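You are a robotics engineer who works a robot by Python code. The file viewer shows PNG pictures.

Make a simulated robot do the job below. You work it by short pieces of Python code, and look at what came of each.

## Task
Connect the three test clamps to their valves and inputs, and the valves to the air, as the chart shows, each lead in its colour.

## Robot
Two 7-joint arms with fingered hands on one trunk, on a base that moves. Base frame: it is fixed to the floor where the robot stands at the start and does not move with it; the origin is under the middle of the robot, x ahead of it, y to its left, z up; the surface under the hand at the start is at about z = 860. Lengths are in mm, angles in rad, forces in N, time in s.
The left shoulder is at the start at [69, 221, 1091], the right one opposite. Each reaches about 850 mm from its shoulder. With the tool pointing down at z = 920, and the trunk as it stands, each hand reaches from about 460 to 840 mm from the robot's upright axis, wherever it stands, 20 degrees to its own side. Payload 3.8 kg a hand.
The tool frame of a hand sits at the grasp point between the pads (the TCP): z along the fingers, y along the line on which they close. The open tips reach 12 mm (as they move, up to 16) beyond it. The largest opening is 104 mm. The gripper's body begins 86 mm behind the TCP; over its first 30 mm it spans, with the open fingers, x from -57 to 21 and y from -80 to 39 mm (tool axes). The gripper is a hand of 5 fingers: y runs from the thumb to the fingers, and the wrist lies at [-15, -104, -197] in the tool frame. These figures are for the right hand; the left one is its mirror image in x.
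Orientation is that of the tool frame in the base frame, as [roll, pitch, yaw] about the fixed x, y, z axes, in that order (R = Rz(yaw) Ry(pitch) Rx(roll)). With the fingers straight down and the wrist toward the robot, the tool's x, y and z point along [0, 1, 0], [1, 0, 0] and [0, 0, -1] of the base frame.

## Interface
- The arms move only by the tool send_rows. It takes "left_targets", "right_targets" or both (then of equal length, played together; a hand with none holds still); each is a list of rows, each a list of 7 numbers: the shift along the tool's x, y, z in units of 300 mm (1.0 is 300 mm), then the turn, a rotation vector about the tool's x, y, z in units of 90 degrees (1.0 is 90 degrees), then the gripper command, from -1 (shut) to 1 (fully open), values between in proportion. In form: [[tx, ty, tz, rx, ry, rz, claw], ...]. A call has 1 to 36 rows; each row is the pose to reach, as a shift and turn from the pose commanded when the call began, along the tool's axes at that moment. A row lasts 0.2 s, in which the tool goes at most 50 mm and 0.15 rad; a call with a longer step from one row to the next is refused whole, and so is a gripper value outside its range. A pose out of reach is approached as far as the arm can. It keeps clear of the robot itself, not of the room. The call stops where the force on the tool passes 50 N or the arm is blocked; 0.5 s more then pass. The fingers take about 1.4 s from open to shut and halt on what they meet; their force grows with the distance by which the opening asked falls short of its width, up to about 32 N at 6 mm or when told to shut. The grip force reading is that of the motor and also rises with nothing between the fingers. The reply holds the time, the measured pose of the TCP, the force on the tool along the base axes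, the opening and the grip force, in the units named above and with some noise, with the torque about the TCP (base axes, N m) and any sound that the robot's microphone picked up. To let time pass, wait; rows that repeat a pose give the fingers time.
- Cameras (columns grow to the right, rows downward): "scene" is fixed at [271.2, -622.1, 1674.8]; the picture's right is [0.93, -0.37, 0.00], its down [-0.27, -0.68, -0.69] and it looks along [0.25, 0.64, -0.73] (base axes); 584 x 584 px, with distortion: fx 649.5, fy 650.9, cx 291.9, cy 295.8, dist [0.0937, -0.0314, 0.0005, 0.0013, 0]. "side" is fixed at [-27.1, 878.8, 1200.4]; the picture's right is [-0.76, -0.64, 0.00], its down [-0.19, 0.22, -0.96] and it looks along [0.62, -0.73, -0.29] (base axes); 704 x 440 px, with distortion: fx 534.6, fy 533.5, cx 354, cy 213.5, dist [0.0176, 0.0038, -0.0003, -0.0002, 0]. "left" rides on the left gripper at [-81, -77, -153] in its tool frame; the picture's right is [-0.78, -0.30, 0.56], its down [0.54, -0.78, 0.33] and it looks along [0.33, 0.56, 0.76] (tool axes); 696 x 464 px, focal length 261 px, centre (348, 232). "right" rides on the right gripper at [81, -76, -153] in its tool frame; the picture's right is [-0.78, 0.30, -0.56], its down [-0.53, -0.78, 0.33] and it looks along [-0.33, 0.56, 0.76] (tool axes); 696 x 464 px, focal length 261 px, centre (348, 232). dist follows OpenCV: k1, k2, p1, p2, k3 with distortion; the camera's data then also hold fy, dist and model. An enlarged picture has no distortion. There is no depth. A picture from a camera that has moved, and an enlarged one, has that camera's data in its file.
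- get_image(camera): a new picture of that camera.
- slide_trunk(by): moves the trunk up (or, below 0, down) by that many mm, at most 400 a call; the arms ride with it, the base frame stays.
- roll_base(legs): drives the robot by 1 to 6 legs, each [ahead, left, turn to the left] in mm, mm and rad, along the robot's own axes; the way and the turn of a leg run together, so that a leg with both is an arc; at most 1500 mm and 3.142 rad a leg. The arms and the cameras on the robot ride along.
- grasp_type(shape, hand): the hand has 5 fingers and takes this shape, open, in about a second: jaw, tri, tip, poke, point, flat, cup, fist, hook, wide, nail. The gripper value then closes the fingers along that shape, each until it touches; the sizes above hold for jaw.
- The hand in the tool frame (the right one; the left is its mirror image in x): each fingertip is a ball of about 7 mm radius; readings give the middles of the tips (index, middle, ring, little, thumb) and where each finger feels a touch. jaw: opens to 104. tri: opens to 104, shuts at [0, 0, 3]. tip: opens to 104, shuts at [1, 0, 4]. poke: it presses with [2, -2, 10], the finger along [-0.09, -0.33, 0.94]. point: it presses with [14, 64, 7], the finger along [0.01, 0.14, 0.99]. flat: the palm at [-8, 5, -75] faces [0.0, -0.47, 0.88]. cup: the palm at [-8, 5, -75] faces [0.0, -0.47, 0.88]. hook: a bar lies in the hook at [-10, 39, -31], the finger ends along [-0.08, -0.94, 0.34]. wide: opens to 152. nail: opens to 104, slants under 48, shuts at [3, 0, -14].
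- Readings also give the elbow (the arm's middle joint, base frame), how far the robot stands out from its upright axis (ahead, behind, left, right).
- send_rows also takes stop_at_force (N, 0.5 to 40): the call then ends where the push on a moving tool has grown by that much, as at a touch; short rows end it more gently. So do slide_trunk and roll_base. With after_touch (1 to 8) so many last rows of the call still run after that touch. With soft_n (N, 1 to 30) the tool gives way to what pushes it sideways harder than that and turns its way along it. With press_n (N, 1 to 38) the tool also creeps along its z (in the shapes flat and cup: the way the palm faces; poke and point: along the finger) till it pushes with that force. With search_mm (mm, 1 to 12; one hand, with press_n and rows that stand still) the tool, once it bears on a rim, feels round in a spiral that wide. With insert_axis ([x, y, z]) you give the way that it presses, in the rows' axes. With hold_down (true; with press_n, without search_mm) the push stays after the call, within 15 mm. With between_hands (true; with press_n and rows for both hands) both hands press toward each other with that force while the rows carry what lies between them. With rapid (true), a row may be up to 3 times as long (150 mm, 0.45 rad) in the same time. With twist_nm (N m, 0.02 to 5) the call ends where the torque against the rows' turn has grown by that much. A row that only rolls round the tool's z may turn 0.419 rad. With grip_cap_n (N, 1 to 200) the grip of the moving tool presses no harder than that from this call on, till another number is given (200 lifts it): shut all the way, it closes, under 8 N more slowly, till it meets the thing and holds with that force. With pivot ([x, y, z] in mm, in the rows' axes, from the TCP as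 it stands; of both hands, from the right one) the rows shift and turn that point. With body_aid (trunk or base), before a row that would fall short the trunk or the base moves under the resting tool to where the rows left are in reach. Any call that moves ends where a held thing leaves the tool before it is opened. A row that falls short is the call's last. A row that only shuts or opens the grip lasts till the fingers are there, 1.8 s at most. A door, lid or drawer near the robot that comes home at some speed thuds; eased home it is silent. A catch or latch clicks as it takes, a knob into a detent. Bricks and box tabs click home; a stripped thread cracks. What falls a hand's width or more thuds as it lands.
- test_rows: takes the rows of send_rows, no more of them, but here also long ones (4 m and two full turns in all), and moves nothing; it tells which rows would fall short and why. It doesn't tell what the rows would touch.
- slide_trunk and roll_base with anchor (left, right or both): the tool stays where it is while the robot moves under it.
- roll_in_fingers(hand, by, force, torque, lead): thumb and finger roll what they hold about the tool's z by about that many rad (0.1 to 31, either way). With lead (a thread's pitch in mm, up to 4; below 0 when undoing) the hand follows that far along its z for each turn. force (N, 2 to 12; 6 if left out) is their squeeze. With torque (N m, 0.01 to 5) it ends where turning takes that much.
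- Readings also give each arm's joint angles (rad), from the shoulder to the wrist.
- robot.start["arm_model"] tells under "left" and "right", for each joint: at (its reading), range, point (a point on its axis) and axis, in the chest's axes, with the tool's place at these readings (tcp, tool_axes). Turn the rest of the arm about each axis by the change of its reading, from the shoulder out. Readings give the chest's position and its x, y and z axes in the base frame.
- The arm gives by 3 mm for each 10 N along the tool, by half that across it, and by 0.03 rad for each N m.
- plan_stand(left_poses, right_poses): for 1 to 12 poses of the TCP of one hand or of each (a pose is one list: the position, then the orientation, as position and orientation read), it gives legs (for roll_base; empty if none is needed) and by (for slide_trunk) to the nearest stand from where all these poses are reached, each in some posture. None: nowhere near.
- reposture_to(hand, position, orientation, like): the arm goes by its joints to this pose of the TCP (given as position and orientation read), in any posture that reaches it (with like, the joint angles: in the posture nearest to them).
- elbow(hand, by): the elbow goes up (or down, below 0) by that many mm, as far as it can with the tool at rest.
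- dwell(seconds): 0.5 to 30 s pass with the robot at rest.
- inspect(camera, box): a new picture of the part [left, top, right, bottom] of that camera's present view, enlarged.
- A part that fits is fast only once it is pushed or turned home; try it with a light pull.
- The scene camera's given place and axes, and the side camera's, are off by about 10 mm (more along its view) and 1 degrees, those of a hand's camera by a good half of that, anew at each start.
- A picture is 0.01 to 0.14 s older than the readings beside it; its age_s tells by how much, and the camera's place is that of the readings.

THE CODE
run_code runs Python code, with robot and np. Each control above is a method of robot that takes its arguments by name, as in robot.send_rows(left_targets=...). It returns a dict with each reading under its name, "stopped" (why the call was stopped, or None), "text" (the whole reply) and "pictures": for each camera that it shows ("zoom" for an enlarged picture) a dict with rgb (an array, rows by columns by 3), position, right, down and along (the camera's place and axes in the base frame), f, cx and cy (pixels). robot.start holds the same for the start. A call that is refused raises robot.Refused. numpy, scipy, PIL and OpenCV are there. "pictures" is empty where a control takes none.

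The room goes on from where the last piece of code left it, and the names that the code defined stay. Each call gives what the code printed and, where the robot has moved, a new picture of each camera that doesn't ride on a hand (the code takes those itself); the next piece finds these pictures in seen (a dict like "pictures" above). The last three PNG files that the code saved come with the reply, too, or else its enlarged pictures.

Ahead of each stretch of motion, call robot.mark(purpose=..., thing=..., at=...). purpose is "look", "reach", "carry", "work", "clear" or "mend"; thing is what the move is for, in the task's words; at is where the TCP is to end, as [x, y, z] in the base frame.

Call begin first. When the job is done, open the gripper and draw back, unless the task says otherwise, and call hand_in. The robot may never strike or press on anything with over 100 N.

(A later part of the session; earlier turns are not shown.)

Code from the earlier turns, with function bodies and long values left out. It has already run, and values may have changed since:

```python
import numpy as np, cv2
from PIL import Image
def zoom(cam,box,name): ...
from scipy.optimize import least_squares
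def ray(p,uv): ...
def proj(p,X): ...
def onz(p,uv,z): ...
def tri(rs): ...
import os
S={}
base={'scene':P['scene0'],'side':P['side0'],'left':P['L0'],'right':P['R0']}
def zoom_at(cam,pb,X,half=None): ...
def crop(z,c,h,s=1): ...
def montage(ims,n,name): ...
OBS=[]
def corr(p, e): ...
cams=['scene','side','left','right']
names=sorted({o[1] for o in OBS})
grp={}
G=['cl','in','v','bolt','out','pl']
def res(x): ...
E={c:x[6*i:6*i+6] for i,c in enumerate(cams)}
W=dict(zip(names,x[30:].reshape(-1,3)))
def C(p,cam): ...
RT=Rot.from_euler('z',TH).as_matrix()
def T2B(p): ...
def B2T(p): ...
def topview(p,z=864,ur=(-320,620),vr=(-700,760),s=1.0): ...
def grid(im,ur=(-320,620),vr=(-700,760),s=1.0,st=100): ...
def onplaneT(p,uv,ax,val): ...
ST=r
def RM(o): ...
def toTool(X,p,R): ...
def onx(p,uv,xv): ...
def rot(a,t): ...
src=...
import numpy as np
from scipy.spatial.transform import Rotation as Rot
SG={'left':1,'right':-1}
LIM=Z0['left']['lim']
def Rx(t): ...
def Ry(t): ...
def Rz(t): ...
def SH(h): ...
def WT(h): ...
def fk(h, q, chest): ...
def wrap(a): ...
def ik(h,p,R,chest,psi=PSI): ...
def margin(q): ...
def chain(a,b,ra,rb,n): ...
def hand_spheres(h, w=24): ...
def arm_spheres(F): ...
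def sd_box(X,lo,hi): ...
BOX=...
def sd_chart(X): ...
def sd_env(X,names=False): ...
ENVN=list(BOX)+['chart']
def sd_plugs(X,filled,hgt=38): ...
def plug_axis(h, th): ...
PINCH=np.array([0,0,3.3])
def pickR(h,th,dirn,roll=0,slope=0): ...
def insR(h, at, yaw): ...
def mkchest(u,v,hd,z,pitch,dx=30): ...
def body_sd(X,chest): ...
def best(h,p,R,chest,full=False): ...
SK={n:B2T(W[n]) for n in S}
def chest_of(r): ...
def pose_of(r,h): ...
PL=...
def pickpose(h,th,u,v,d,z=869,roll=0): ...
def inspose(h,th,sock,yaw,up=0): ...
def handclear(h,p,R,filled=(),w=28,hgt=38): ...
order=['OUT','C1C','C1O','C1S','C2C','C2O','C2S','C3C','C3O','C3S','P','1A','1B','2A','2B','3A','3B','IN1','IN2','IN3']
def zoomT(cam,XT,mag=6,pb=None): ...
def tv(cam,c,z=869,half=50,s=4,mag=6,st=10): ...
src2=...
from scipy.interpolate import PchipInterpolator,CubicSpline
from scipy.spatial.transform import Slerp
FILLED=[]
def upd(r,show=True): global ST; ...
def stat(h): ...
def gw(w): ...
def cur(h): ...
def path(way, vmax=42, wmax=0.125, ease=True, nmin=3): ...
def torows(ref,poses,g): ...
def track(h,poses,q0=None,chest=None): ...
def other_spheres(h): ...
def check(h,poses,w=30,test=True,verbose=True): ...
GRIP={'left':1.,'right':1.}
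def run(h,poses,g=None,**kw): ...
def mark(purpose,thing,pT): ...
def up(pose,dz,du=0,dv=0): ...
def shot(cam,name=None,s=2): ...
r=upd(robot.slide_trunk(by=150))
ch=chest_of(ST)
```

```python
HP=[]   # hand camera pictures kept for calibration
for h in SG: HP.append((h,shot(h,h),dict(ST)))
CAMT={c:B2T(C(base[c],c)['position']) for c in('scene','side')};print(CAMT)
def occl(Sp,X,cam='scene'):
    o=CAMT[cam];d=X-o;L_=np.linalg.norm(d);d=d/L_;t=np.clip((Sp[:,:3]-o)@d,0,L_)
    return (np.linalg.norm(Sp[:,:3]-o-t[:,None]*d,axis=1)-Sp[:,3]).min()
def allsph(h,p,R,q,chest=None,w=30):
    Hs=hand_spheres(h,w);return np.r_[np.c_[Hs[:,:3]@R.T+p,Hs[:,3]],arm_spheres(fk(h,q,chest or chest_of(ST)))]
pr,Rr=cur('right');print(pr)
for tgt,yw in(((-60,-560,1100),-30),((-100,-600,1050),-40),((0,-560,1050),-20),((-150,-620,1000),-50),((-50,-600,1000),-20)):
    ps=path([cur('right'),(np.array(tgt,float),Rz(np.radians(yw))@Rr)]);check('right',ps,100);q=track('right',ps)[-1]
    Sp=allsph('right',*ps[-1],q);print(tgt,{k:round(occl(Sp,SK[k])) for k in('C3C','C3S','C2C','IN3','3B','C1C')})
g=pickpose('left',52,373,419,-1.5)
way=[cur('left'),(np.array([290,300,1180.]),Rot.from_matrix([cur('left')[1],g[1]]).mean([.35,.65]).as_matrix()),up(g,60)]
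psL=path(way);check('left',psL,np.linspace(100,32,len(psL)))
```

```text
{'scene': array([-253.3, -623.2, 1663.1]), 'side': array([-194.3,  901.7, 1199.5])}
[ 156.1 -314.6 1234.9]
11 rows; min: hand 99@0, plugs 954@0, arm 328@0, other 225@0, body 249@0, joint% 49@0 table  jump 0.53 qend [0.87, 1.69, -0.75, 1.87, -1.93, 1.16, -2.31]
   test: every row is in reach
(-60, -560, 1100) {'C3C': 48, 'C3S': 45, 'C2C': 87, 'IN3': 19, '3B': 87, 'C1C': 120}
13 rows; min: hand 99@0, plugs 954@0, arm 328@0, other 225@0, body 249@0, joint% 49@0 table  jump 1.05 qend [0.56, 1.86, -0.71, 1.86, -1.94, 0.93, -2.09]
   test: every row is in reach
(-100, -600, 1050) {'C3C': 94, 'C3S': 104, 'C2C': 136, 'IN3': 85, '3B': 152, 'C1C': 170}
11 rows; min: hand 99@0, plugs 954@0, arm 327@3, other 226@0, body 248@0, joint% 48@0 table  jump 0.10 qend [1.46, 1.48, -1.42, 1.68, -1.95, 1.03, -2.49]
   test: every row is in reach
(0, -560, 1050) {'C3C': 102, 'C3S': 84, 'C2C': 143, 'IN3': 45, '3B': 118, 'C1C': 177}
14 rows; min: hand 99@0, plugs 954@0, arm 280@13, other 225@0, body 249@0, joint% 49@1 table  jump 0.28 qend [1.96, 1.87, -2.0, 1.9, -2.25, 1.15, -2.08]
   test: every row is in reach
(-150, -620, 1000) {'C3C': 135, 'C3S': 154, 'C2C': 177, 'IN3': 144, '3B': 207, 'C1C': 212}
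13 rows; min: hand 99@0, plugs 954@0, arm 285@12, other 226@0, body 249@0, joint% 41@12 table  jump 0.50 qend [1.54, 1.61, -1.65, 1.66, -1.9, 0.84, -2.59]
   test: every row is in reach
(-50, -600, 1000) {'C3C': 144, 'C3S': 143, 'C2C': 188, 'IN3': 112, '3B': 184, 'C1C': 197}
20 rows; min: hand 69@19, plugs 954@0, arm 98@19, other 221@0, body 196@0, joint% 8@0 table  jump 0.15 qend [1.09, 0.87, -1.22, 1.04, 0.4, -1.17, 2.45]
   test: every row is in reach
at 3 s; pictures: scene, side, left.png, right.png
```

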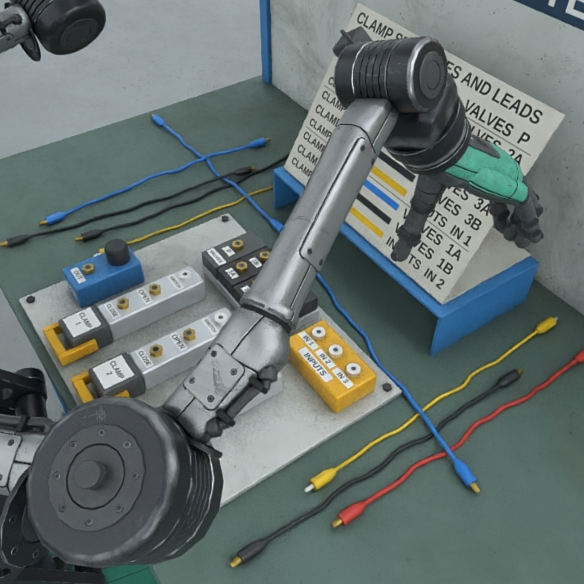

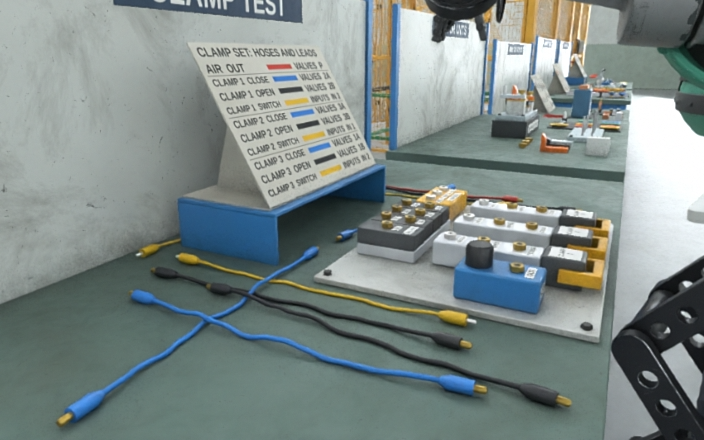

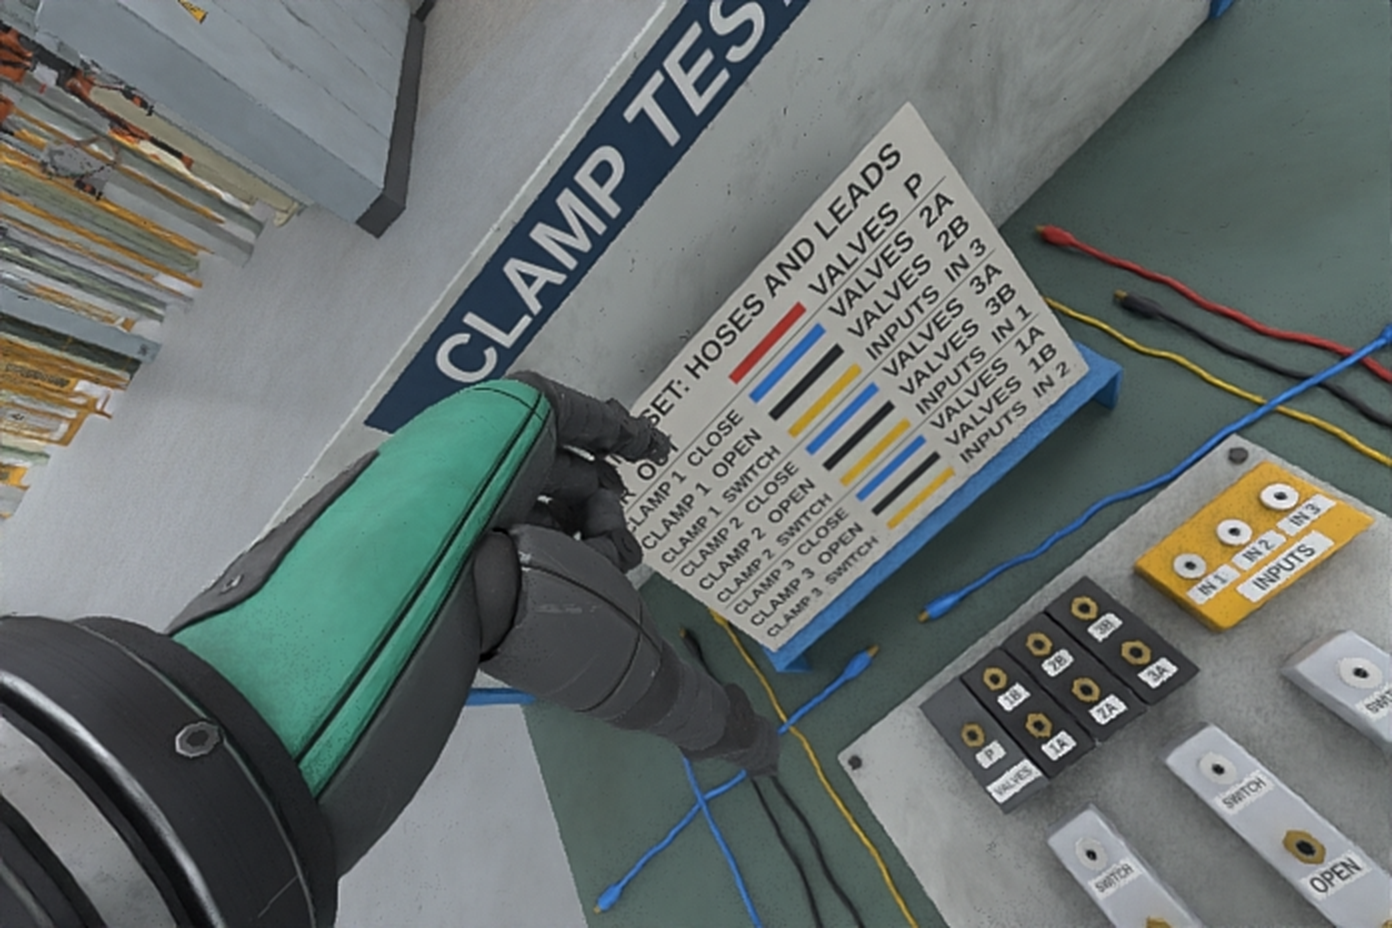

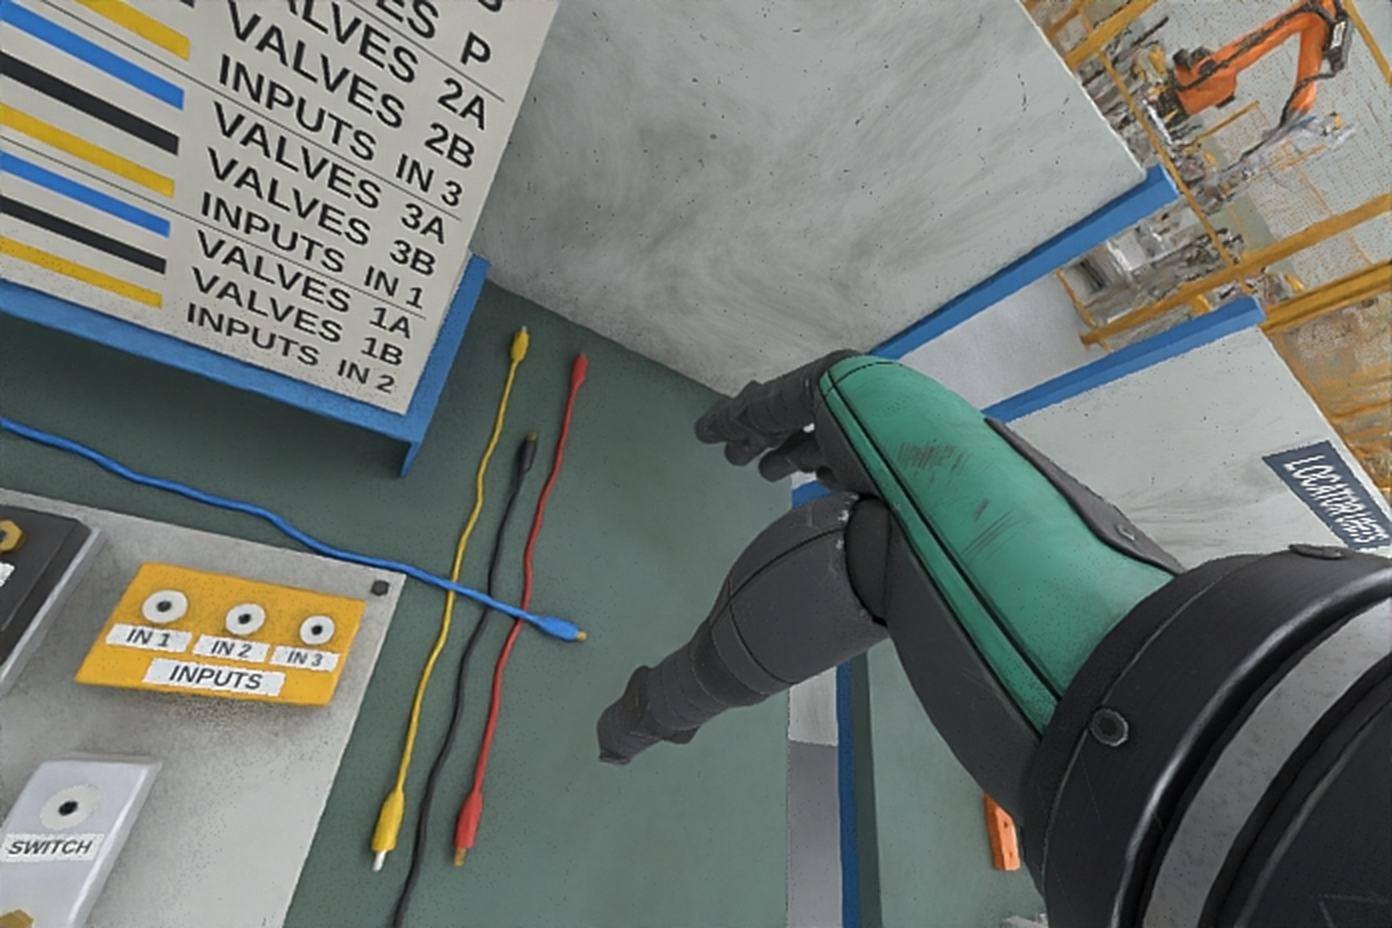

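```python
def find_hole(z,cam,k,search=14):
    zc=C(z,cam);X=W[k];c=proj(zc,X)[0];H,Wd=z['rgb'].shape[:2]
    rr=2.9 if (k[-1]=='S' or k[:2]=='IN') else 3.9
    a=np.linspace(0,2*np.pi,24,endpoint=False);cir=np.c_[np.cos(a),np.sin(a),0*a]
    ring=proj(zc,X+cir*rr)-c;g=cv2.GaussianBlur(z['rgb'].astype('f4'),(0,0),.8)
    ext=np.abs(ring).max(0)*1.5+search
    if c[0]<ext[0] or c[1]<ext[1] or c[0]>Wd-ext[0] or c[1]>H-ext[1]:return None
    lum=g.mean(2)
    from scipy.ndimage import map_coordinates as mc
    def score(dx,dy):
        def sm(f):return mc(lum,[c[1]+dy[...,None]+ring[:,1]*f,c[0]+dx[...,None]+ring[:,0]*f],order=1)
        d=(sm(1.08)+sm(1.16))/2-(sm(.92)+sm(.8))/2
        return np.sqrt(np.abs(d)).__mul__(np.sign(d)).mean(-1),d.min(-1)
    dx,dy=np.meshgrid(np.arange(-search,search+1.),np.arange(-search,search+1.));s_,_=score(dx,dy);i=np.unravel_index(s_.argmax(),s_.shape)
    dx,dy=np.meshgrid(dx[i]+np.arange(-1.5,1.6,.25),dy[i]+np.arange(-1.5,1.6,.25));s_,mn=score(dx,dy);i=np.unravel_index(s_.argmax(),s_.shape)
    if s_[i]<5 or mn[i]<8:return None
    return c+[dx[i],dy[i]]
def obs_sockets(cam,ks=None,search=14):
    pb=base[cam] if cam in('scene','side') else robot.get_image(camera=cam)['pictures'][cam];out=[]
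    for k in ks or order:
        if k in FILLED:continue
        pc=C(pb,cam)
        if (W[k]-pc['position'])@pc['along']<50:continue
        z=zoom_at(cam,pc,W[k])
        if z is None:continue
        c=find_hole(z,cam,k,search)
        if c is not None:
            OBS.append((cam,k,{a:b for a,b in z.items() if a!='rgb'},c));out.append((k,(c-proj(C(z,cam),W[k])[0]).round(1).tolist()))
    print(cam,out);Image.new('RGB',(8,8)).save('nil.png')
obs_sockets('left');obs_sockets('right');obs_sockets('scene',['IN1','IN2'])
def run2(pl,gl,pr_,gr,**kw):
    n=max(len(pl),len(pr_));gl=list(np.broadcast_to(gl,(len(pl),)));gr=list(np.broadcast_to(gr,(len(pr_),)))
    pl=pl+[pl[-1]]*(n-len(pl));pr_=pr_+[pr_[-1]]*(n-len(pr_));gl+=[gl[-1]]*(n-len(gl));gr+=[gr[-1]]*(n-len(gr))
    r=upd(robot.send_rows(left_targets=torows(cur('left'),pl,gl),right_targets=torows(cur('right'),pr_,gr),**kw));GRIP['left']=gl[-1];GRIP['right']=gr[-1]
    for h,ps in(('left',pl),('right',pr_)):
        stat(h);p,R=cur(h);print('   err',p-ps[-1][0],np.degrees(Rot.from_matrix(R@ps[-1][1].T).as_rotvec()))
    return r
psR=path([cur('right'),(np.array([-20,-580,1050.]),Rz(np.radians(-20))@Rr)],vmax=24)
mark('reach','blue lead',[373,419,869])
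r=run2(psL,np.linspace(1,gw(32),len(psL)),psR,1.)
print(ST['left_fingertips'])
shot('left','left');
```

```text
left [('C1S', [-10.5, 3.2]), ('C2O', [-14.8, 1.5]), ('C2S', [-14.2, 2.2]), ('C3S', [-15.5, 2.2]), ('P', [-12.2, 2.8]), ('1A', [-12.8, 2.5]), ('1B', [-11.0, 2.0]), ('2A', [-13.0, 2.2]), ('2B', [-12.8, 2.0]), ('3A', [-14.0, 1.2]), ('3B', [-13.2, 1.8]), ('IN1', [-14.0, 1.2]), ('IN2', [-15.0, 1.2]), ('IN3', [-15.5, 1.5])]
right [('C3S', [8.5, 6.0]), ('IN1', [8.5, 3.5]), ('IN2', [7.8, 3.2]), ('IN3', [7.2, 3.2])]
scene [('IN1', [1.2, -0.5]), ('IN2', [1.2, -0.8])]
t 7.8 stopped: None
  > left joints allow a turn about the tool's z of: [2.618, -0.873]
  > right joints allow a turn about the tool's z of: [2.443, -0.175]
left pinch [373.2 420.3 928.8] w 30.9 gf 0.1 F [0.1 0.1 0.5] q [0.83, 0.74, -0.66, 1.04, 0.09, -1.22, 2.24] m 0.76 elbow [ -84.8  387.2 1107.6] armclear 95
   err [ 0.2  1.2 -0.2] [ 0.1 -0.3  0.2]
right pinch [ -19.1 -582.2 1046.8] w 103.5 gf 0.0 F [ 0.4  0.  -0.7] q [1.29, 1.54, -1.25, 1.67, -1.91, 1.0, -2.57] m 0.43 elbow [-439.9 -469.1 1247.9] armclear 334
   err [ 0.9 -2.2  0.1] [ 0.1 -0.4  0.2]
[[-0.5, 21.9, 4.2], [8.7, -3.7, -47.0], [24.5, -7.8, -56.3], [36.2, -7.4, -62.4], [-0.1, -24.2, 3.6]]
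at 8 s; pictures: scene, side, nil.png, left.png
```

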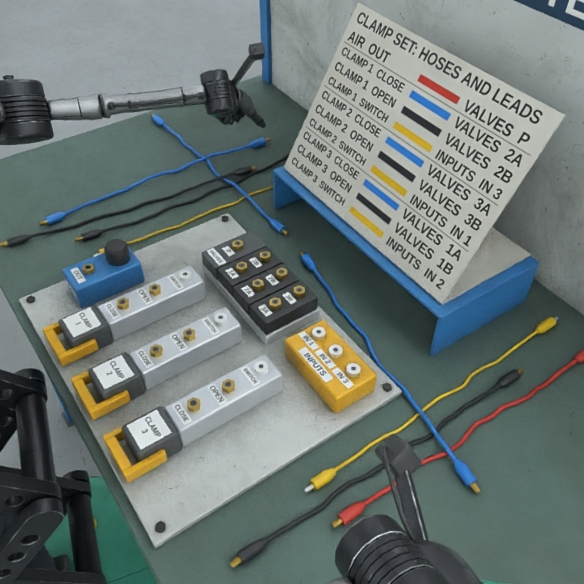

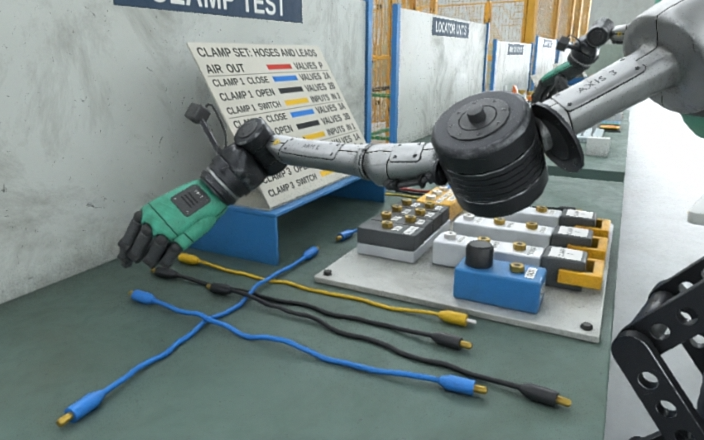

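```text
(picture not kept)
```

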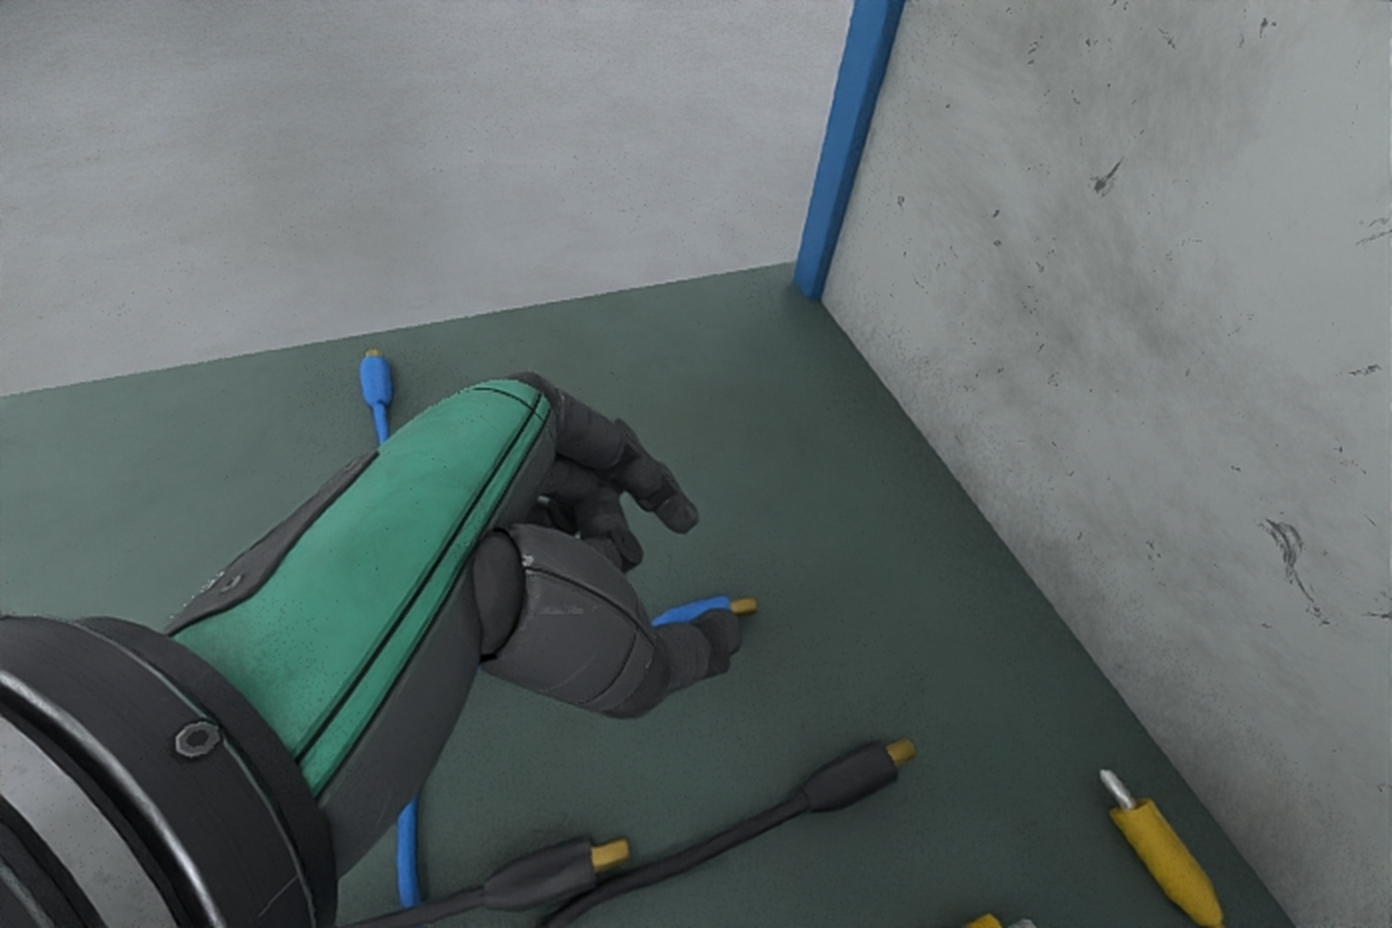

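```python
os.remove('nil.png')
def strip(z):return {a:b for a,b in z.items() if a!='rgb'}
TILES=[]
def tile(cam,X,label,h=100,s=1,pb=None,marks=()):
    pb=pb or (base[cam] if cam in('scene','side') else robot.get_image(camera=cam)['pictures'][cam])
    z=zoom_at(cam,C(pb,cam),X)
    if z is None: TILES.append(None);return np.zeros((int(2*h*s),int(2*h*s),3),np.uint8)
    zc=C(z,cam);c=proj(zc,X)[0];im=crop(z,c,h,s).copy()
    for Y,rad in marks:
        cc=(proj(zc,Y)[0]-c+h)*s;rp=rad*zc['f']/((Y-zc['position'])@zc['along'])*s
        cv2.circle(im,(int(cc[0]*16),int(cc[1]*16)),max(16,int(rp*16)),(255,0,255),1,cv2.LINE_AA,4)
    cv2.putText(im,label,(2,12),0,0.45,(255,0,255),1);TILES.append((cam,z,c,h,s));return im
def tilepx(i,m,n):
    cam,z,c,h,s=TILES[i];sz=int(2*h*s);return cam,z,c+(np.array(m)-[(i%n)*sz,(i//n)*sz])/s-h
def tips(h):
    p,R=np.array(ST[h+'_position']),RM(ST[h+'_orientation']);f=np.array(ST[h+'_fingertips']);return p+R@f[0],p+R@f[4]
ks=['bA_f','k1_f','k2_f','yW_l','bB_l'];ti,tt_=tips('left')
ims=[tile('left',W[k],k,100,1.5,marks=[(W[k],.1)]) for k in ks]
ims+=[tile(c,X,c+n,50,3,marks=[(X,7)]) for c in('scene','side') for n,X in(('idx',ti),('th',tt_))]
ims+=[tile('left',X,n,150,1,marks=[(X,7)]) for n,X in(('idx',ti),('th',tt_))]
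montage(ims,4,'m.png')
```

```text
at 8 s; pictures: m.png
```

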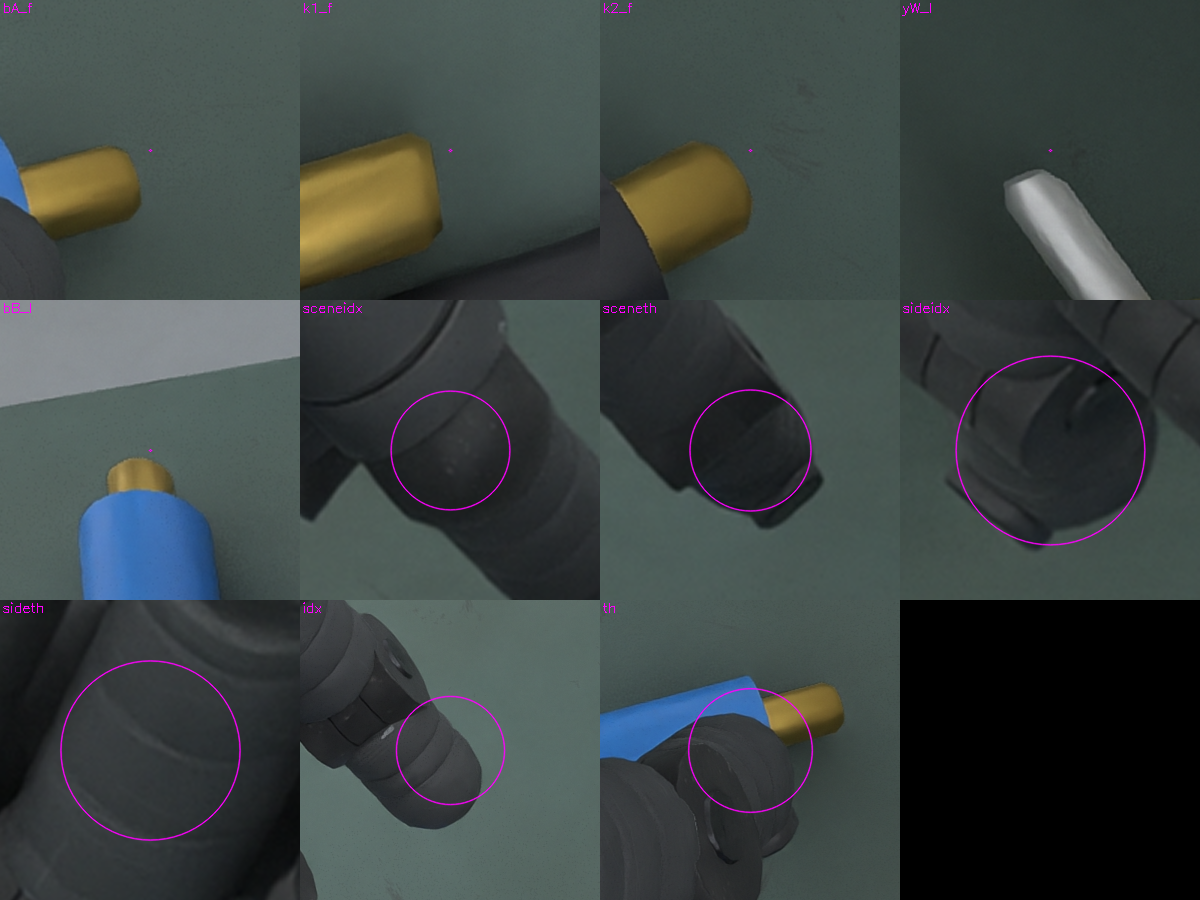

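```python
for i,(k,m) in enumerate(zip(ks,[(134,181),(436,186),(728,178),(1024,178),(140,470)])):
    cam,z,c=tilepx(i,m,4);OBS.append((cam,k,strip(z),c))
FIX=[]  # known points
for i,X,m,sg in((9,ti,(432,777),5),(10,tt_,(733,775),7),(6,tt_,(750,454),2.5),(7,ti,(1058,440),3)):
    cam,z,c=tilepx(i,m,4);FIX.append((cam,X,strip(z),c,sg))
def BA():
    global E,W,SK,CAMT
    gid={};og=[]
    for c,n,p,uv in OBS:
        key=(c,tuple(np.round(np.array(p['position'])/3)))
        og.append(gid.setdefault(key,len(gid)) if c in SG else -1)
    ng=len(gid);N=len(names);og=np.array(og)
    Pp=np.array([o[2]['position'] for o in OBS]+[o[2]['position'] for o in FIX]);A=np.array([np.stack([o[2]['right'],o[2]['down'],o[2]['along']],1) for o in OBS+FIX])
    f=np.array([o[2]['f'] for o in OBS+FIX]);cc=np.array([[o[2]['cx'],o[2]['cy']] for o in OBS+FIX]);uv=np.array([o[3] for o in OBS+FIX])
    ci=np.array([cams.index(o[0]) for o in OBS+FIX]);ni=np.array([names.index(o[1]) for o in OBS]);XF=np.array([o[1] for o in FIX])
    sg=np.array([(2.5 if grp[o[1]]=='pl' else 1.2) for o in OBS]+[o[4] for o in FIX]);og=np.r_[og,[-1]*len(FIX)].astype(int)
    gi=np.array([G.index(grp[n]) for n in names]);gs=np.array([1. if grp[n]=='pl' else .1 for n in names])
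    pri=np.concatenate([np.array([6,6,12,.011,.011,.011])*(1 if c in('scene','side') else .55) for c in cams])
    def res(x):
        e=x[:24].reshape(4,6);X=x[30:30+3*N].reshape(-1,3);pn=np.r_[x[30+3*N:].reshape(-1,6),np.zeros((1,6))]
        ee=e[ci]+pn[og];Y=np.einsum('ni,nij->nj',np.r_[X[ni],XF]-Pp,A)-ee[:,:3];Y=Rot.from_rotvec(ee[:,3:]).inv().apply(Y)
        r=(cc+f[:,None]*Y[:,:2]/Y[:,2:]-uv)/sg[:,None]
        return np.r_[r.ravel(),x[:24]/pri,(X[:,2]-x[24:30][gi])/gs,(pn[:-1]/[.25,.25,.25,.0008,.0008,.0008]).ravel()]
    x0=np.r_[np.concatenate([E[c] for c in cams]),[920.7,918.7,926.7,876,925,869],np.concatenate([W[n] for n in names]),np.zeros(6*ng)]
    sol=least_squares(res,x0,x_scale='jac',loss='soft_l1');x=sol.x
    Wo=W;E={c:x[6*i:6*i+6] for i,c in enumerate(cams)};W=dict(zip(names,x[30:30+3*N].reshape(-1,3)));SK={n:B2T(W[n]) for n in S}
    CAMT={c:B2T(C(base[c],c)['position']) for c in('scene','side')}
    print('rms',np.sqrt(np.mean(sol.fun**2)).round(2),dict(zip(G,x[24:30].round(1).tolist())))
    for c in cams:print(c,E[c][:3],np.degrees(E[c][3:]).round(2).tolist())
    print('shift',{n:(B2T(W[n])-B2T(Wo[n])).round(1).tolist() for n in('C1C','C3C','2A','IN3','bA_f')})
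    cov=np.linalg.inv(sol.jac.T@sol.jac);j=30+3*names.index('C2S');print('sd',np.sqrt(np.diag(cov))[j:j+3])
BA()
print({n:B2T(W[n]).round(1).tolist() for n in names})
```

```text
rms 0.49 {'cl': 920.0, 'in': 917.9, 'v': 925.9, 'bolt': 875.3, 'out': 924.0, 'pl': 867.9}
scene [8.4 6.4 5. ] [0.43, -0.68, -0.74]
side [ 2.9  0.3 -2.9] [0.03, -0.31, -0.38]
left [-0.5 -3.  -0.8] [-0.56, 0.41, 0.14]
right [ 7.1  3.1 -1.5] [0.21, 0.11, 0.68]
shift {'C1C': [-1.5, -3.6, -0.8], 'C3C': [-1.0, -5.1, -0.8], '2A': [0.1, -3.6, -0.8], 'IN3': [0.7, -5.1, -0.8], 'bA_f': [0.9, -0.1, -1.2]}
sd [1.4 1.3 0.8]
{'1A': [116.9, 57.0, 925.9], '1B': [163.0, 57.3, 925.9], '2A': [117.0, 7.0, 925.9], '2B': [163.1, 7.1, 925.9], '3A': [117.1, -43.0, 925.9], '3B': [163.2, -42.9, 925.9], 'C1C': [-77.4, 96.6, 920.0], 'C1O': [-22.4, 96.8, 920.0], 'C1S': [32.8, 96.9, 920.0], 'C2C': [-77.1, -18.6, 920.0], 'C2O': [-22.1, -18.4, 920.0], 'C2S': [33.1, -18.2, 920.0], 'C3C': [-76.7, -133.7, 920.0], 'C3O': [-21.7, -132.7, 920.0], 'C3S': [33.3, -133.5, 920.0], 'IN1': [141.5, -126.1, 917.9], 'IN2': [141.6, -168.2, 917.9], 'IN3': [141.7, -210.3, 917.9], 'OUT': [-91.8, 196.7, 924.0], 'P': [139.7, 107.0, 925.9], 'b1': [184.3, 233.6, 875.4], 'b2': [-187.6, 232.4, 875.3], 'b3': [186.0, -240.7, 875.3], 'b4': [-185.8, -241.4, 875.3], 'bA_f': [405.2, 418.7, 867.5], 'bA_n': [-107.2, 418.6, 868.1], 'bB_l': [235.5, 649.0, 867.8], 'bB_r': [259.4, 136.2, 868.2], 'bC_l': [253.7, 77.0, 867.8], 'bC_r': [177.8, -430.4, 868.2], 'k1_f': [324.6, 347.6, 866.7], 'k1_n': [-186.1, 400.6, 867.9], 'k2_f': [442.6, 343.0, 867.9], 'k2_n': [-70.2, 339.8, 868.1], 'kR_f': [377.0, -327.1, 867.8], 'r_f': [506.7, -359.1, 868.1], 'r_n': [-6.1, -361.4, 868.1], 'yL_f': [451.8, 280.8, 867.9], 'yL_n': [-60.5, 278.0, 867.9], 'yR_f': [504.7, -285.6, 867.8], 'yW_l':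 [513.9, 309.6, 867.8]}
at 8 s; pictures: none, as the robot has not moved
```

```python
src3=r'''
from scipy.ndimage import map_coordinates as mc
def pj(z,XT):return proj(z,T2B(XT))
def prof(kind):
    rp=2.25 if kind=='yellow' else 3.5
    return rp,13.,7.5,38.,49.,4.
def outline(tip,a,z,kind):
    rp,s1,rb,s2,s3,rr=prof(kind);o=B2T(z['position']);v=tip-a*20-o;v/=np.linalg.norm(v)
    n=np.cross(a,v);n/=np.linalg.norm(n);ap=a-v*(a@v);ap/=np.linalg.norm(ap);m=np.cross(a,n);m*=np.sign(m@ap+1e-9)
    X=[];N=[];L=[];ca=abs(a@v);sa=np.sqrt(1-ca*ca);hid=(rb-rp*0)*ca/sa*.9 if a@v>0 else 0
    for sg in(1,-1):
        for s in np.linspace(2,max(3,s1-1.5-hid),5):X.append(tip-a*s+sg*n*rp);N.append(sg*n);L.append(0)
        for s in np.linspace(s1+1.5,s2-1.5,9):X.append(tip-a*s+sg*n*rb);N.append(sg*n);L.append(1)
        for s in np.linspace(s2+2.5,s3-2,4):X.append(tip-a*s+sg*n*(rb+(rr-rb)*(s-s2)/(s3-s2)));N.append(sg*n-ap*.3);L.append(2)
        for c in(.62,.72,.82):
            sn=np.sqrt(1-c*c);X.append(tip-a*s1+rb*(sg*n*c+m*sn));N.append(sg*n*c*ca+ap*sn);L.append(3)
    r2=rp-.9 if ca<.7 else rp-.5
    for c in(-.4,0,.4):
        sn=np.sqrt(1-c*c);X.append(tip+r2*(n*c+m*sn));N.append(n*c*ca+ap*sn);L.append(4)
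    N=np.array(N);return np.array(X),N/np.linalg.norm(N,axis=1)[:,None],np.array(L)
def sig(x):return 1/(1+np.exp(-x))
def classp(rgb,cl):
    r,g,b=[rgb[...,i] for i in range(3)];s=r+g+b+30
    if cl=='blue':return sig(((b-r)/s-.13)/.03)
    if cl=='red':return sig(((r-g)/s-.13)/.03)
    if cl in('yellow','brass'):return sig(((r-b)/s-.09)/.025)
    if cl=='black':return sig((.022-(g-r)/s)/.007)*sig((270-s)/25)*sig((.06-abs(r-b)/s)/.015)
    if cl=='silver':return sig((.02-(g-r)/s)/.006)*sig((s-230)/25)*sig((.06-abs(r-b)/s)/.015)
def fingersph():
    o=[]
    for h in SG:
        p,R=cur(h);Hs=hand_spheres(h,ST[h+'_width']);f=np.array(ST[h+'_fingertips']);Hs[0,:3]=f[0];Hs[1,:3]=f[4]
        o.append(np.c_[Hs[:,:3]@R.T+p,Hs[:,3]])
    return np.concatenate(o)
def hidden(X,z,Sp):
    o=B2T(z['position']);d=X-o;L_=np.linalg.norm(d,axis=1);d/=L_[:,None];t=(Sp[:,:3]-o)@d.T
    dist=np.sqrt(np.maximum(0,((Sp[:,:3]-o)**2).sum(1)[:,None]-t*t))
    return ((dist<Sp[:,3:]+.8)&(t<L_+3)&(t>45)).any(0)
def fitplug(tip,a,kind,views,prior,rng=(3,2,1.2,.8),mask=True):
    tip=np.array(tip,float);a=np.array(a,float);a/=np.linalg.norm(a);Sp=fingersph();ims=[cv2.GaussianBlur(z['rgb'].astype('f4'),(0,0),1.) for z in views]
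    e1=np.cross(a,[.3,.5,.8]);e1/=np.linalg.norm(e1);e2=np.cross(a,e1);x=np.zeros(5)
    def un(x):
        b=a+e1*x[3]/25+e2*x[4]/25;b/=np.linalg.norm(b);return tip-a*20+x[:3]+b*20,b
    for rg in rng:
        t_,b=un(x);M=[]
        for z,im in zip(views,ims):
            X,N,L=outline(t_,b,z,kind);u=pj(z,X);d=pj(z,X+N)-u;sc_=np.linalg.norm(d,axis=1);d/=sc_[:,None]
            ts=np.arange(-rg-1,rg+1.01,.1);U=u[:,None]+d[:,None]*(ts[None]*sc_[:,None])[...,None]
            col=np.stack([mc(im[...,i],[U[...,1],U[...,0]],order=1,cval=np.nan) for i in range(3)],-1)
            pin=(L==0)|(L==4);Pp=np.where(pin[:,None],classp(col,'silver' if kind=='yellow' else 'brass'),classp(col,kind))
            cs=np.cumsum(np.c_[np.zeros(len(X)),Pp],1);k=9;dd=((cs[:,k:-k]-cs[:,:-2*k])-(cs[:,2*k:]-cs[:,k:-k]))/k;tm=(ts[0]-.05+.1*np.arange(cs.shape[1]))[k:-k]
            dd=np.nan_to_num(dd,nan=0);j=(dd*np.exp(-.3*(tm/rg)**2)).argmax(1);q=dd[np.arange(len(X)),j];te=tm[j]
            gr=np.nan_to_num(np.linalg.norm(np.gradient(col,axis=1),axis=2));w_=gr**2*np.exp(-((ts[None]-te[:,None])/.45)**2);te=(w_*ts).sum(1)/(w_.sum(1)+1e-9)
            ok=(q>.45)&(~hidden(X,z,Sp) if mask else True)
            M.append((ok,u+d*(te*sc_)[:,None],d,sc_))
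        def res(x):
            t_,b=un(x);r=[prior(t_,b)]
            for z,(ok,ue,d,sc_) in zip(views,M):
                X,N,L=outline(t_,b,z,kind);r.append(((((pj(z,X)-ue)*d).sum(1)/sc_)/np.where(L==2,.7,.35))[ok])
            return np.concatenate(r)
        sol=least_squares(res,x,loss='cauchy',f_scale=1.5*rg);x=sol.x
    t_,b=un(x);tiles=[]
    for z,(ok,ue,d,sc_) in zip(views,M):
        c=pj(z,t_-b*18)[0];h=sc_.mean()*40;s=170/h;im=crop(z,c,h,s);im=cv2.resize(im,(340,340));im=(255*(im/255.)**.75).astype(np.uint8).copy()
        X,N,L=outline(t_,b,z,kind)
        for u,o_,e in zip(pj(z,X),ok,ue):
            pt=((u-c+h)*s*16).astype(int);cv2.circle(im,(int(pt[0]),int(pt[1])),20,(0,255,0) if o_ else (255,0,255),-1,cv2.LINE_AA,4)
        tiles.append(im)
    sd=np.sqrt(np.diag(np.linalg.pinv(sol.jac.T@sol.jac)))
    return t_,b,tiles,[int(m[0].sum()) for m in M],sd
def views_at(XT,cs,mag=6):
    return [zoomT(c,XT,mag if c in('scene','side') else min(mag,4)) for c in cs]
def lying(u,v,d,kind,cs=('scene','side'),z=867.8,zs=1.,rng=(5,3,2,1.2,.8),save=True,ss=3):
    a=np.array([np.cos(np.radians(d)),np.sin(np.radians(d)),0]);c=np.array([u,v,z]);V=views_at(c,cs)
    t,b,tl,n,sd=fitplug(c+a*30,a,kind,V,lambda t,b:np.r_[((t-b*30)[2]-z)/zs,b[2]/np.radians(ss),((t-b*30)-c)[:2]/8],rng)
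    g=t-b*30;o=(g[0],g[1],np.degrees(np.arctan2(b[1],b[0])),g[2],np.degrees(np.arcsin(b[2])))
    print('plug pinch u,v,dir,z,slope',np.array(o),'edges',n,'sd',sd)
    if save:montage(tl,len(tl),'m.png')
    return o if save else (o,tl)
'''
exec(src3);open('lib3.py','w').write(src3)
for k in BOX:
    if k[:2] in('cl','hd','ai','kn','va','in','pa'):BOX[k]=tuple(np.array(b,float)+[0,-4,-.7] for b in BOX[k])
BOX['table']=((-215,-675,820),(545,675,860.3))
o=lying(375,419,-1,'blue',('scene','side','left'))
```

```text
plug pinch u,v,dir,z,slope [375.5 420.9  -4.  867.5   0.6] edges [45, 44, 17] sd [0.2 0.1 0.1 0.2 0.2]
at 8 s; pictures: m.png
```

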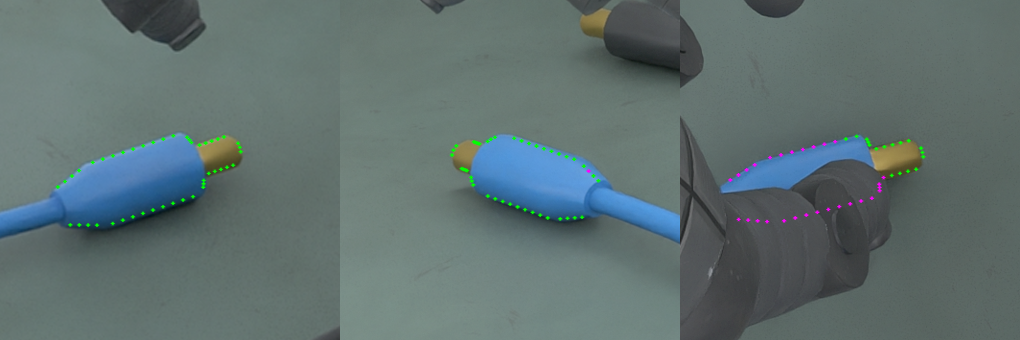

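```python
PINCH=np.array([0,0,3.8])
g=pickpose('left',52,375.5,420.9,-4,867.5)
mark('reach','blue lead',g[0])
run('left',path([cur('left'),up(g,7)],vmax=22))
r=run('left',[up(g,d) for d in(4,2,.5,-.5,-1.5)],stop_at_force=2.5)
print(ST['left_fingertips'])
V=views_at([375,421,870],('scene','side','left'))
montage([cv2.resize(crop(z,pj(z,[375,421,872])[0],200),(500,500)) for z in V],3,'m.png')
```

```text
t 9.4 stopped: None
  > left joints allow a turn about the tool's z of: [1.396, -0.698]
left pinch [375.4 418.6 876. ] w 31.2 gf 0.0 F [-0.2 -0.3  0.9] q [0.81, 0.69, -0.7, 0.89, 0.07, -1.06, 2.28] m 0.72 elbow [ -84.5  376.5 1099.6] armclear 69
   err [-0.1 -2.3  1.5] [-0.3  0.   0. ]
t 10.8 stopped: stopped in row 5 (left hand): the force on the tool changed by as much as was asked; the commanded pose now lies on the row's line, as far along as the tool got
  > left joints allow a turn about the tool's z of: [1.222, -0.524]
  > stopped in row 5 (left hand): the force on the tool changed by as much as was asked; the commanded pose now lies on the row's line, as far along as the tool got
left pinch [375.6 422.2 867.8] w 31.7 gf 0.0 F [ 0.4 -0.6  2.1] q [0.82, 0.68, -0.71, 0.86, 0.05, -1.04, 2.28] m 0.72 elbow [ -81.7  369.1 1097. ] armclear 67
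   err [0.1 1.3 1.8] [0.3 0.1 0.1]
[[-0.5, 21.9, 4.2], [8.7, -3.7, -47.0], [24.5, -7.8, -56.3], [36.2, -7.4, -62.4], [-1.5, -23.6, 3.3]]
at 11 s; pictures: scene, side, m.png
```

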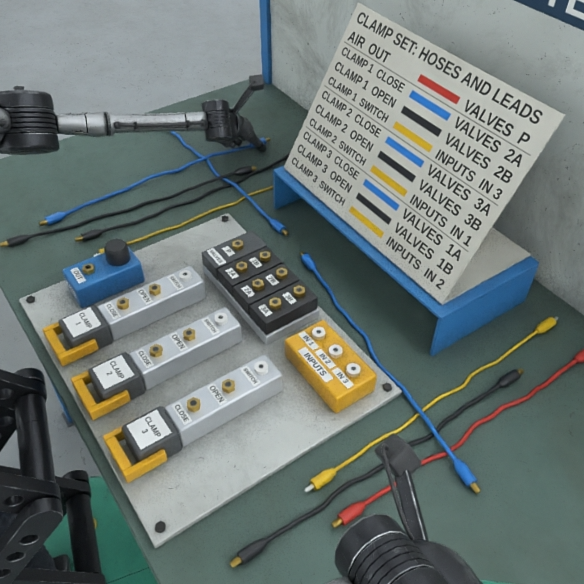

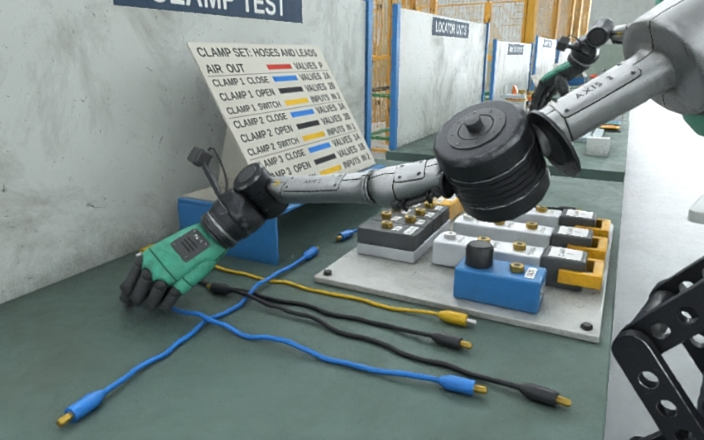

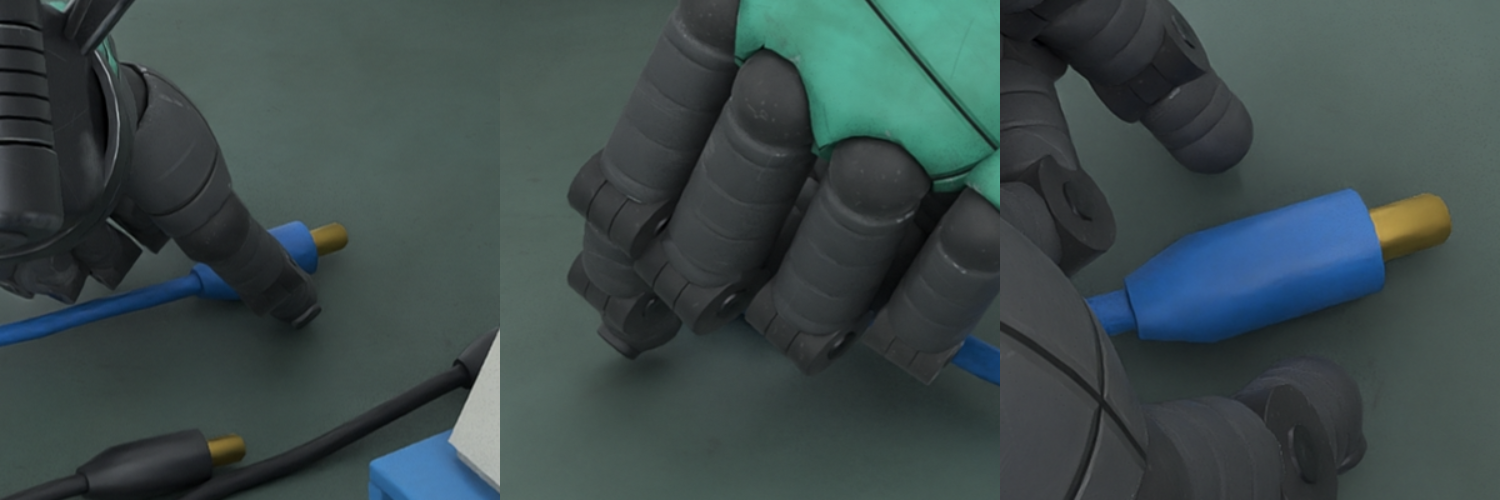

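```python
CMD={}
def cmd(h):return CMD.get(h) or cur(h)
def run(h,poses,g=None,ref=None,quiet=False,**kw):
    g=np.broadcast_to(GRIP[h] if g is None else g,(len(poses),));i=0;ref=ref or cmd(h)
    nch=int(np.ceil(len(poses)/36));sz=int(np.ceil(len(poses)/nch))
    while i<len(poses):
        ps=poses[i:i+sz];r=upd(robot.send_rows(**{h+'_targets':torows(ref,ps,g[i:i+sz])},**kw));GRIP[h]=float(g[i:i+sz][-1])
        if r['stopped']:break
        ref=ps[-1];i+=sz
    p,R=cur(h);CMD[h]=None if (r['stopped'] or 'press_n' in kw or np.linalg.norm(p-ref[0])>5) else ref
    stat(h);print('   err',p-poses[-1][0],np.degrees(Rot.from_matrix(R@poses[-1][1].T).as_rotvec()))
    return r
def upd(r,show=True):
    global ST
    ST={**ST,**{k:v for k,v in r.items() if k!='pictures'}}
    if show:
        print('t',r.get('time'),'stopped:',r.get('stopped'))
        std=('position','orientation','ft_force','ft_torque','width','grip_force','shape','fingertips','joint angles','elbow')
        known=('time','trunk travel','robot x','stands out','chest ','left joints allow','right joints allow','stopped in row')+tuple(h+'_'+s for h in SG for s in std)
        for l in r['text'].split('\n'):
            if not l.startswith(known):print('  >',l)
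    return r
def look(XT,cs,half=45,name='m.png',px=450):
    V=views_at(XT,cs,6 if half<60 else 3);o=[]
    for z in V:
        sc_=z['f']/((T2B(XT)-z['position'])@z['along']);im=crop(z,pj(z,XT)[0],half*sc_,px/2/half/sc_);o.append((255*(cv2.resize(im,(px,px))/255.)**.8).astype(np.uint8))
    if name:montage(o,len(o),name)
    return o
CMD['right']=psR[-1]
p,R=cur('left')
r=run('left',[(p+[0,-.5,.8],R)]+[(p+[0,-.5,.8],R)]*4,g=-1,grip_cap_n=16)
print(ST['left_fingertips'])
look([378,421,870],('scene','side','left'));
```

```text
t 12.9 stopped: None
  > left_mean force: [0.07, -0.19, 0.29]
  > left_touch: [[-2.0, 6.7, 4.2], -, -, -, [0.7, -8.9, 4.0]]
  > right_mean force: [0.1, 0.24, -0.09]
left pinch [375.6 421.4 870.1] w 9.4 gf 15.9 F [-0.5 -0.5 -0.1] q [0.82, 0.68, -0.71, 0.86, 0.05, -1.04, 2.28] m 0.72 elbow [ -82.2  372.1 1094.8] armclear 67
   err [ 0.  -0.3  1.5] [ 0.1 -0.   0.1]
[[-3.6, 10.4, 3.6], [8.6, -2.7, -56.8], [25.0, -5.7, -63.3], [37.0, -5.9, -69.1], [0.0, -13.9, 2.7]]
at 13 s; pictures: scene, side, m.png
```

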